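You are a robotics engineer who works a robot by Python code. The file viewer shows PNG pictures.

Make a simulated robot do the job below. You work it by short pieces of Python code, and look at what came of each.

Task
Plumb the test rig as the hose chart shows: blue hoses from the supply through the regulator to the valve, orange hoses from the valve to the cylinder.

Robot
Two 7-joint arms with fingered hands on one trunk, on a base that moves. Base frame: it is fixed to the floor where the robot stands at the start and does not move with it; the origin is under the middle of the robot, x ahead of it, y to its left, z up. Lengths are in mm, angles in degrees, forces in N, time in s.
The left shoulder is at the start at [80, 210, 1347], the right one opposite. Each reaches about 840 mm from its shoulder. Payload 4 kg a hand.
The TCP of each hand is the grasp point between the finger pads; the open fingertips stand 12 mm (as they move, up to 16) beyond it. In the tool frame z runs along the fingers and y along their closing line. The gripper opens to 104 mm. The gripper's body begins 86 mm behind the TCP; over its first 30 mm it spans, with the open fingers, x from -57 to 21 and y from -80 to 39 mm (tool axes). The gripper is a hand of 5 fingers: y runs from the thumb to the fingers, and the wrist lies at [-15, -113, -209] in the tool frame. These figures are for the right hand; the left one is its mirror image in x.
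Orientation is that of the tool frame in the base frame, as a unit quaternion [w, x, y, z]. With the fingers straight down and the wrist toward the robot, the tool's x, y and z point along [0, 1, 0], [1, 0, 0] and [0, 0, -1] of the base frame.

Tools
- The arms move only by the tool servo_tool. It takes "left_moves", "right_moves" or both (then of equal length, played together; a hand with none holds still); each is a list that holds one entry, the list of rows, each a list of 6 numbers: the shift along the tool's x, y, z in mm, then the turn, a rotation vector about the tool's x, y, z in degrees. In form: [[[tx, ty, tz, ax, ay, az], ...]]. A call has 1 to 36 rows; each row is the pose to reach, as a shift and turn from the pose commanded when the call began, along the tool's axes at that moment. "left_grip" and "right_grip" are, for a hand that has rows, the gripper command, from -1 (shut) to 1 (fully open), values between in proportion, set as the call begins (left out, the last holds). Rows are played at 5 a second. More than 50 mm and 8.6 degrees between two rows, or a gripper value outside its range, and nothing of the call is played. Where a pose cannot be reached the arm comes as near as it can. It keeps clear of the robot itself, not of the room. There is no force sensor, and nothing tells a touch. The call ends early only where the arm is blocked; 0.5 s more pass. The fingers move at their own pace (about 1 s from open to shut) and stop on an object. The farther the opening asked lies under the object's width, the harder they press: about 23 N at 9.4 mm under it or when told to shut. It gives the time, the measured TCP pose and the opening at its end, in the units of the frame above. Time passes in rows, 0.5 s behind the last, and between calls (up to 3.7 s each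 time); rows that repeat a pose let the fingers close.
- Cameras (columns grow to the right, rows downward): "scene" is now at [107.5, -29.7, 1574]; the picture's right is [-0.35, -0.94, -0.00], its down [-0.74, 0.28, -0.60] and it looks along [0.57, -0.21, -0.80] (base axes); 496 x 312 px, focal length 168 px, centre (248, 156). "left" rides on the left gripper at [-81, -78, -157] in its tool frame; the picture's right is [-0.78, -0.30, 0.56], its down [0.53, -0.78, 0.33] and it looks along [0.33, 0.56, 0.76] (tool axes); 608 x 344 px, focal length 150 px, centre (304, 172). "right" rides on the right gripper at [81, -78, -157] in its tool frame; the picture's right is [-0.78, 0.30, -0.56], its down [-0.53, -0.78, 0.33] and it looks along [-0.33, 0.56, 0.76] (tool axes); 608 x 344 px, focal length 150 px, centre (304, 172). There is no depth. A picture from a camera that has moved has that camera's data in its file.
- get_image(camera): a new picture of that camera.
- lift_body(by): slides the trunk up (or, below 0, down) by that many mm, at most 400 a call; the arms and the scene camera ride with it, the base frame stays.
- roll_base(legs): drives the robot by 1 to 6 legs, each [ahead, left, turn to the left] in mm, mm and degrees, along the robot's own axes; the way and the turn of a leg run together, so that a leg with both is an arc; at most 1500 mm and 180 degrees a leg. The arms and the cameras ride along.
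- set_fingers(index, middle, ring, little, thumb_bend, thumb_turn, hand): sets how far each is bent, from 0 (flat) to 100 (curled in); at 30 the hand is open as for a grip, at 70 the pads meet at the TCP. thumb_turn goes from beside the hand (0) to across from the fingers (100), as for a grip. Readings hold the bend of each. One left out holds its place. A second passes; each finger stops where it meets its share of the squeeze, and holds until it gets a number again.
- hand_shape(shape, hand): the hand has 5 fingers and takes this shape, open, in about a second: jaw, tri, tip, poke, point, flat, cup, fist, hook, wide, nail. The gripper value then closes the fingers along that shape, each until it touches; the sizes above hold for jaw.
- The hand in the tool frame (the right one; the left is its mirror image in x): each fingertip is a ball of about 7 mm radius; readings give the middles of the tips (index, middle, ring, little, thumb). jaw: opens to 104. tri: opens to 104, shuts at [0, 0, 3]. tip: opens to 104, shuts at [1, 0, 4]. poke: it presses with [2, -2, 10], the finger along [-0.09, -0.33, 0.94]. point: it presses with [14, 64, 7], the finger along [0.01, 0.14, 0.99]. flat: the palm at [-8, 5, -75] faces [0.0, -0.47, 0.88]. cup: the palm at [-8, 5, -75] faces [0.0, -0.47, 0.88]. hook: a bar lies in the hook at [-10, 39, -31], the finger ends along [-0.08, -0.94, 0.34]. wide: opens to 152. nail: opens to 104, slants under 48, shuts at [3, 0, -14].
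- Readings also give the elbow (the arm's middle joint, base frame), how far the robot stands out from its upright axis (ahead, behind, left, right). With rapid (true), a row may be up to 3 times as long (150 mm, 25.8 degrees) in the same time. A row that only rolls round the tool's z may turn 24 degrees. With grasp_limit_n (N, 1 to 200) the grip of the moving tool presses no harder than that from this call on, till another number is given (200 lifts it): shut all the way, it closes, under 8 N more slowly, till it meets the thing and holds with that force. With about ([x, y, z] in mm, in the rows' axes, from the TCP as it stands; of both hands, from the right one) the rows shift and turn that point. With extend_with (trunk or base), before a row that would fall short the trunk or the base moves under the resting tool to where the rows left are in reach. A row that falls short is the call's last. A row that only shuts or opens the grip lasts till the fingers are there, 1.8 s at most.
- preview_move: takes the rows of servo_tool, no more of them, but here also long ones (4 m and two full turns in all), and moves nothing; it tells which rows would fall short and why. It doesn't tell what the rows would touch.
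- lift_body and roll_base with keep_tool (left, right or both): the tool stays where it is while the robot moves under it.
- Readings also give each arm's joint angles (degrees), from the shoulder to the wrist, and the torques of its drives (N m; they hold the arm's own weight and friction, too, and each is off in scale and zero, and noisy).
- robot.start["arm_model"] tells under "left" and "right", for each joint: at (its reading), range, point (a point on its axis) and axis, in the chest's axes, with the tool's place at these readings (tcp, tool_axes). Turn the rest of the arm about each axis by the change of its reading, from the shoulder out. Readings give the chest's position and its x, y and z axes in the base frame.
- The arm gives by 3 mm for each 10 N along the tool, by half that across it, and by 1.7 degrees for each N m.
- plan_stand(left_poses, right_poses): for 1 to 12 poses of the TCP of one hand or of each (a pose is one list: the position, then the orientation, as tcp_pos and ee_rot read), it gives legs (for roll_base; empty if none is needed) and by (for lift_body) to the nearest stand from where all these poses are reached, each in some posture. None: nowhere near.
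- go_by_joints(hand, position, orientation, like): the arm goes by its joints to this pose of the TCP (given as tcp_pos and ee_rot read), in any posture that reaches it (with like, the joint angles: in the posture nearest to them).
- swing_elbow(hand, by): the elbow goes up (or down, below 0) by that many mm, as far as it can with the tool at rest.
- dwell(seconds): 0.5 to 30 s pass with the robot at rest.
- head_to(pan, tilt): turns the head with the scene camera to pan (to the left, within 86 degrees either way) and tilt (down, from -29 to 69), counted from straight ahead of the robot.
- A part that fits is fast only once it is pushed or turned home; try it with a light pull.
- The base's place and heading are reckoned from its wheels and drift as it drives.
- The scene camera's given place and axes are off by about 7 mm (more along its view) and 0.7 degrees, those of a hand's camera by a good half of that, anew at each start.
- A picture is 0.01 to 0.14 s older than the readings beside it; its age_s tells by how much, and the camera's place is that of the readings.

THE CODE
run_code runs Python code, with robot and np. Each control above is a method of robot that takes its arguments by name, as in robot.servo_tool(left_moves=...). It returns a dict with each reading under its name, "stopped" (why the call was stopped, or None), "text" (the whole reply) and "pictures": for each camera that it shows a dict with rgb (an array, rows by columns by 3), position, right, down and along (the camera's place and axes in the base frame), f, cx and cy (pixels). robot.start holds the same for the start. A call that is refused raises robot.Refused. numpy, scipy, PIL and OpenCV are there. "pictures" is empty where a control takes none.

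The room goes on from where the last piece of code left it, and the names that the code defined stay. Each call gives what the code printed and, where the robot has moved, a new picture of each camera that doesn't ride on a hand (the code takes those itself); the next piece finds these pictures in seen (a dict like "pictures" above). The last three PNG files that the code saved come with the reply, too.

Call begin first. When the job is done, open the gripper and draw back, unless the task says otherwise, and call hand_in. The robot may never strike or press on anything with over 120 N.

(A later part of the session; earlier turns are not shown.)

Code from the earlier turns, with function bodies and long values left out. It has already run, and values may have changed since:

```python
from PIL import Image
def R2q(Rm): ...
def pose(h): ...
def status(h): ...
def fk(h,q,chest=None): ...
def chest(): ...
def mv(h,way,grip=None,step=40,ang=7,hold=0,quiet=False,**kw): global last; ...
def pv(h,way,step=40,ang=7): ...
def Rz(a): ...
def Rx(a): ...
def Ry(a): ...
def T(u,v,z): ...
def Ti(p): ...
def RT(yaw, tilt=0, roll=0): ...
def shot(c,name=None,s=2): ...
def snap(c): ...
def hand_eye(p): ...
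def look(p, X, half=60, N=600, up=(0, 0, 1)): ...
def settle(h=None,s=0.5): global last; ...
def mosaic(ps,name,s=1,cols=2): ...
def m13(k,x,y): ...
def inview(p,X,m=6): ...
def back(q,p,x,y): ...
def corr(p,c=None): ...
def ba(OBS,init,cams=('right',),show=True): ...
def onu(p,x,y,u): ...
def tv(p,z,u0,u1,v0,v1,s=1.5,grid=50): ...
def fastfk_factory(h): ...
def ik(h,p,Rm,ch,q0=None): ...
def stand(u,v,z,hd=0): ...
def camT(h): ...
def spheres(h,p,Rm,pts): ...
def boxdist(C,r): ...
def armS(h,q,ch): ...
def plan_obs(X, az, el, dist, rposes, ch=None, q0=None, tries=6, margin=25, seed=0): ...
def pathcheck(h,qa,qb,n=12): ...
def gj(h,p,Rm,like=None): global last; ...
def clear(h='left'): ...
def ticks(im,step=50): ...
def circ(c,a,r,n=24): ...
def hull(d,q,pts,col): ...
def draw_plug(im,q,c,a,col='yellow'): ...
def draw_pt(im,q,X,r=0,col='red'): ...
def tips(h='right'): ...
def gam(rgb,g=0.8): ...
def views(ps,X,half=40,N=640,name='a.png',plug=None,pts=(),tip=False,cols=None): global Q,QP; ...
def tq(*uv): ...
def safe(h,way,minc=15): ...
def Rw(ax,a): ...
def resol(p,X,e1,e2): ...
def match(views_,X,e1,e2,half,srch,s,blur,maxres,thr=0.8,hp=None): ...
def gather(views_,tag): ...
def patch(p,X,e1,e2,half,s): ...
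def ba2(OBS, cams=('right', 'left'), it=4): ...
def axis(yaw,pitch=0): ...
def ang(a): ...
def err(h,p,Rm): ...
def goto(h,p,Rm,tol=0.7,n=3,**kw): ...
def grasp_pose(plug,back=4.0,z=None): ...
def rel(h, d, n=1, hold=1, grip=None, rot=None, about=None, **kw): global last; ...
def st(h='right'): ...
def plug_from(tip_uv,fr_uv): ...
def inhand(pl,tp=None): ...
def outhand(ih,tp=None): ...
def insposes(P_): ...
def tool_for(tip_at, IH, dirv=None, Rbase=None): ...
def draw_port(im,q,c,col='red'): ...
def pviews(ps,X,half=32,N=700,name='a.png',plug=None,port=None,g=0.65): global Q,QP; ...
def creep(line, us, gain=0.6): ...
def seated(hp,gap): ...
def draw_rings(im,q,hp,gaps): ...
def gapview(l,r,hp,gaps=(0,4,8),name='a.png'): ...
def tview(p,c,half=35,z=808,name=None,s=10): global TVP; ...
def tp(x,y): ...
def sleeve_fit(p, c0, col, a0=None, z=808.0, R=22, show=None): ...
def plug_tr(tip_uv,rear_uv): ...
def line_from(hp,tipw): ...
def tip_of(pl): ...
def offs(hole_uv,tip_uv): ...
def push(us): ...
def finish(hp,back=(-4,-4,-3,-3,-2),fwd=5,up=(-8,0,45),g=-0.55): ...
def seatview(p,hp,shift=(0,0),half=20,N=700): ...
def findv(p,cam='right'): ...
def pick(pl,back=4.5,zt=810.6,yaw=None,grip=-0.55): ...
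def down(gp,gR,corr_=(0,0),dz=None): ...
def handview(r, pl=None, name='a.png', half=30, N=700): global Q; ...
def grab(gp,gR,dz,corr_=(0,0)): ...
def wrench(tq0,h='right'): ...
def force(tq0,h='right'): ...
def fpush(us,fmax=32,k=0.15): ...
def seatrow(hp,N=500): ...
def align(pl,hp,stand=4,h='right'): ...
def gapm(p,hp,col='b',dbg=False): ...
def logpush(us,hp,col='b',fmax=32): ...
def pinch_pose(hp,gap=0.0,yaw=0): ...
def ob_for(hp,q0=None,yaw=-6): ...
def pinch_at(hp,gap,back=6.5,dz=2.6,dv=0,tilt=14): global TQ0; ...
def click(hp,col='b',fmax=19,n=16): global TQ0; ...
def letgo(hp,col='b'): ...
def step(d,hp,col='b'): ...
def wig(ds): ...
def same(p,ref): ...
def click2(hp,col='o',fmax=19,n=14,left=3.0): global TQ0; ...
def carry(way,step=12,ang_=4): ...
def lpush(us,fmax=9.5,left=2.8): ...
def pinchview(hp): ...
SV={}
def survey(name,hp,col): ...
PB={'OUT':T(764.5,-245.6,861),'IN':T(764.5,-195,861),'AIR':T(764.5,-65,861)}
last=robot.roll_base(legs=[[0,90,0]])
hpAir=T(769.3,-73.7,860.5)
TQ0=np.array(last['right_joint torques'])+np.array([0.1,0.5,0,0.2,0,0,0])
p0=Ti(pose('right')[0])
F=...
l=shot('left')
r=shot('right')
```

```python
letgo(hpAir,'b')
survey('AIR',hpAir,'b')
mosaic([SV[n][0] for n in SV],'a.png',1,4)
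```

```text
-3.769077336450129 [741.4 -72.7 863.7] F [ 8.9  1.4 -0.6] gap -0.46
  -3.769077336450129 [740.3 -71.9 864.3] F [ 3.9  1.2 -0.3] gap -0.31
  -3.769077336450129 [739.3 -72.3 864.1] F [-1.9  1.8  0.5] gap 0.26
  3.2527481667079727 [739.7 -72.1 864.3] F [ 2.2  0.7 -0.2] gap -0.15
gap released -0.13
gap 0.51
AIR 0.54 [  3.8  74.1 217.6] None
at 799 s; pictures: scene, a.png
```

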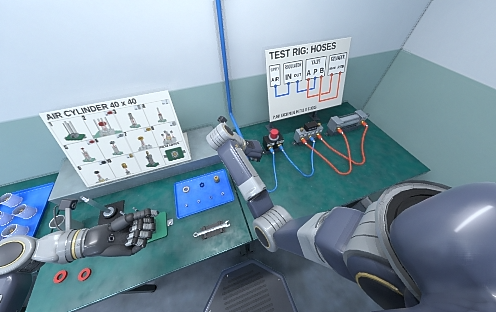

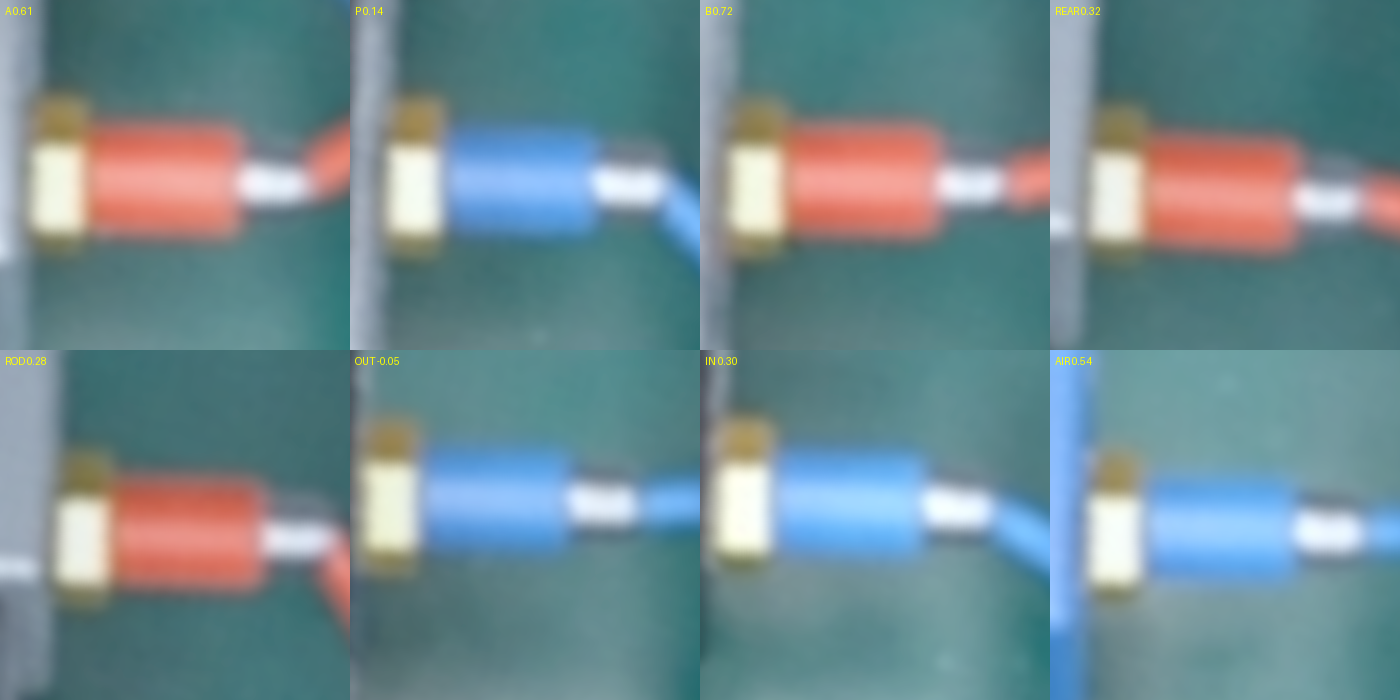

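```python
mv('right',[(T(680,-100,980),RT(15,9)),(T(560,-190,1060),RT(55,9))],step=35,quiet=True)
last=robot.hand_shape(shape='jaw',hand='right');rel('right',(0,0,0),hold=2,grip=1)
last=robot.roll_base(legs=[[-120,-330,0]]);print(last['stopped'],Ti(chest()[0]))
last=robot.hand_shape(shape='jaw',hand='left');rel('left',(0,0,0),hold=2,grip=1)
last=robot.head_to(pan=-14,tilt=42);settle(s=3)
status('left');status('right');clear()
s=shot('scene');Image.fromarray(s['rgb']).resize((1488,936),Image.LANCZOS).save('a.png')
tv(corr(s),830,450,900,-850,0,1.5).save('b.png')
```

```text
None [  62.8 -200.8 1266.6]
left t 812.8 tcp [ 391.8  -17.3 1074.5] open 98.2 J [100.4  51.4 -99.8 108.8 -59.1  82.5 -83.3] elb [56.3, 247.5, 1081.9] stop None
right t 812.8 tcp [ 500.7 -445.9 1059.2] open 96.9 J [ -21.5   29.4   46.8  135.7  -19.3 -115.4   -5.9] elb [307.8, -311.6, 999.3] stop None
[(207, 240)]
at 813 s; pictures: scene, a.png, b.png
```

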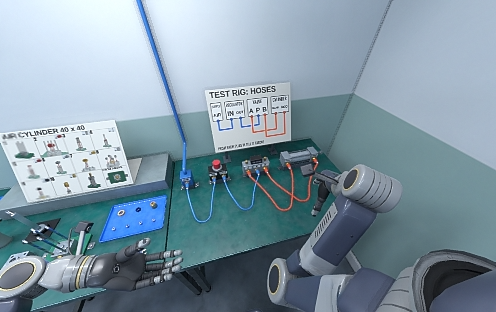

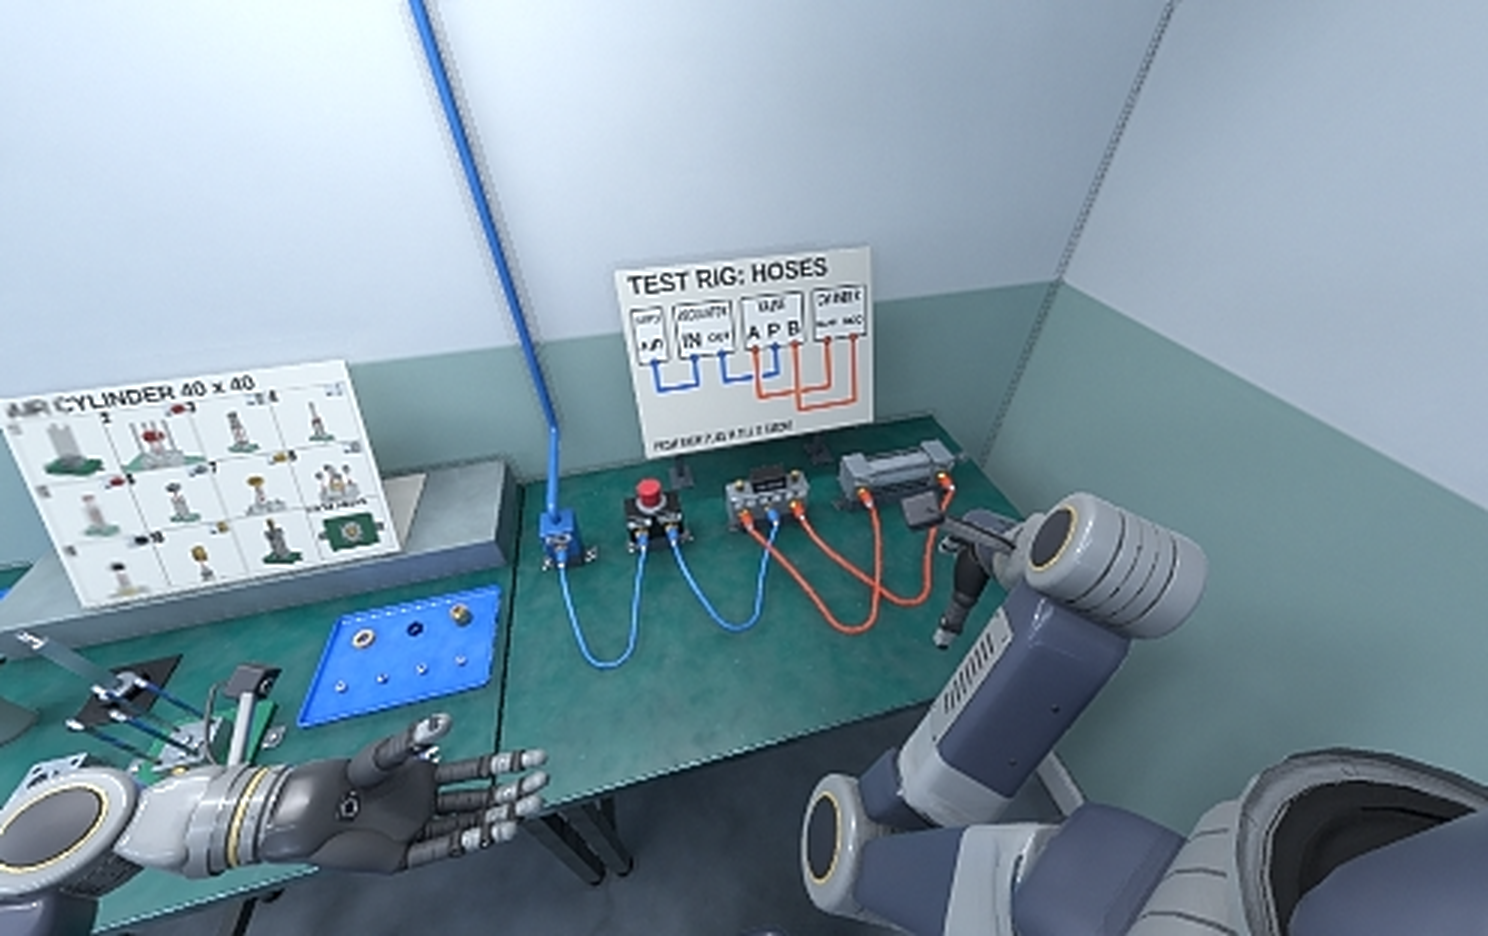

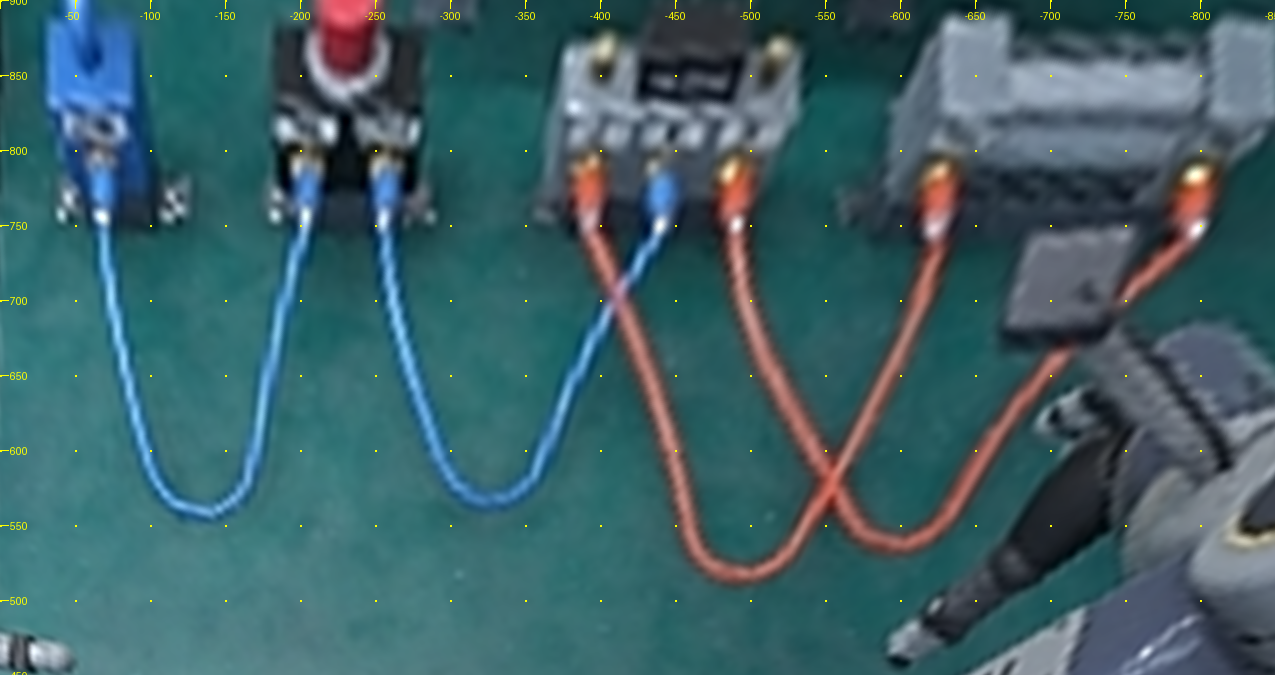

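Request:
hand_in()

```text
Handed in.
```

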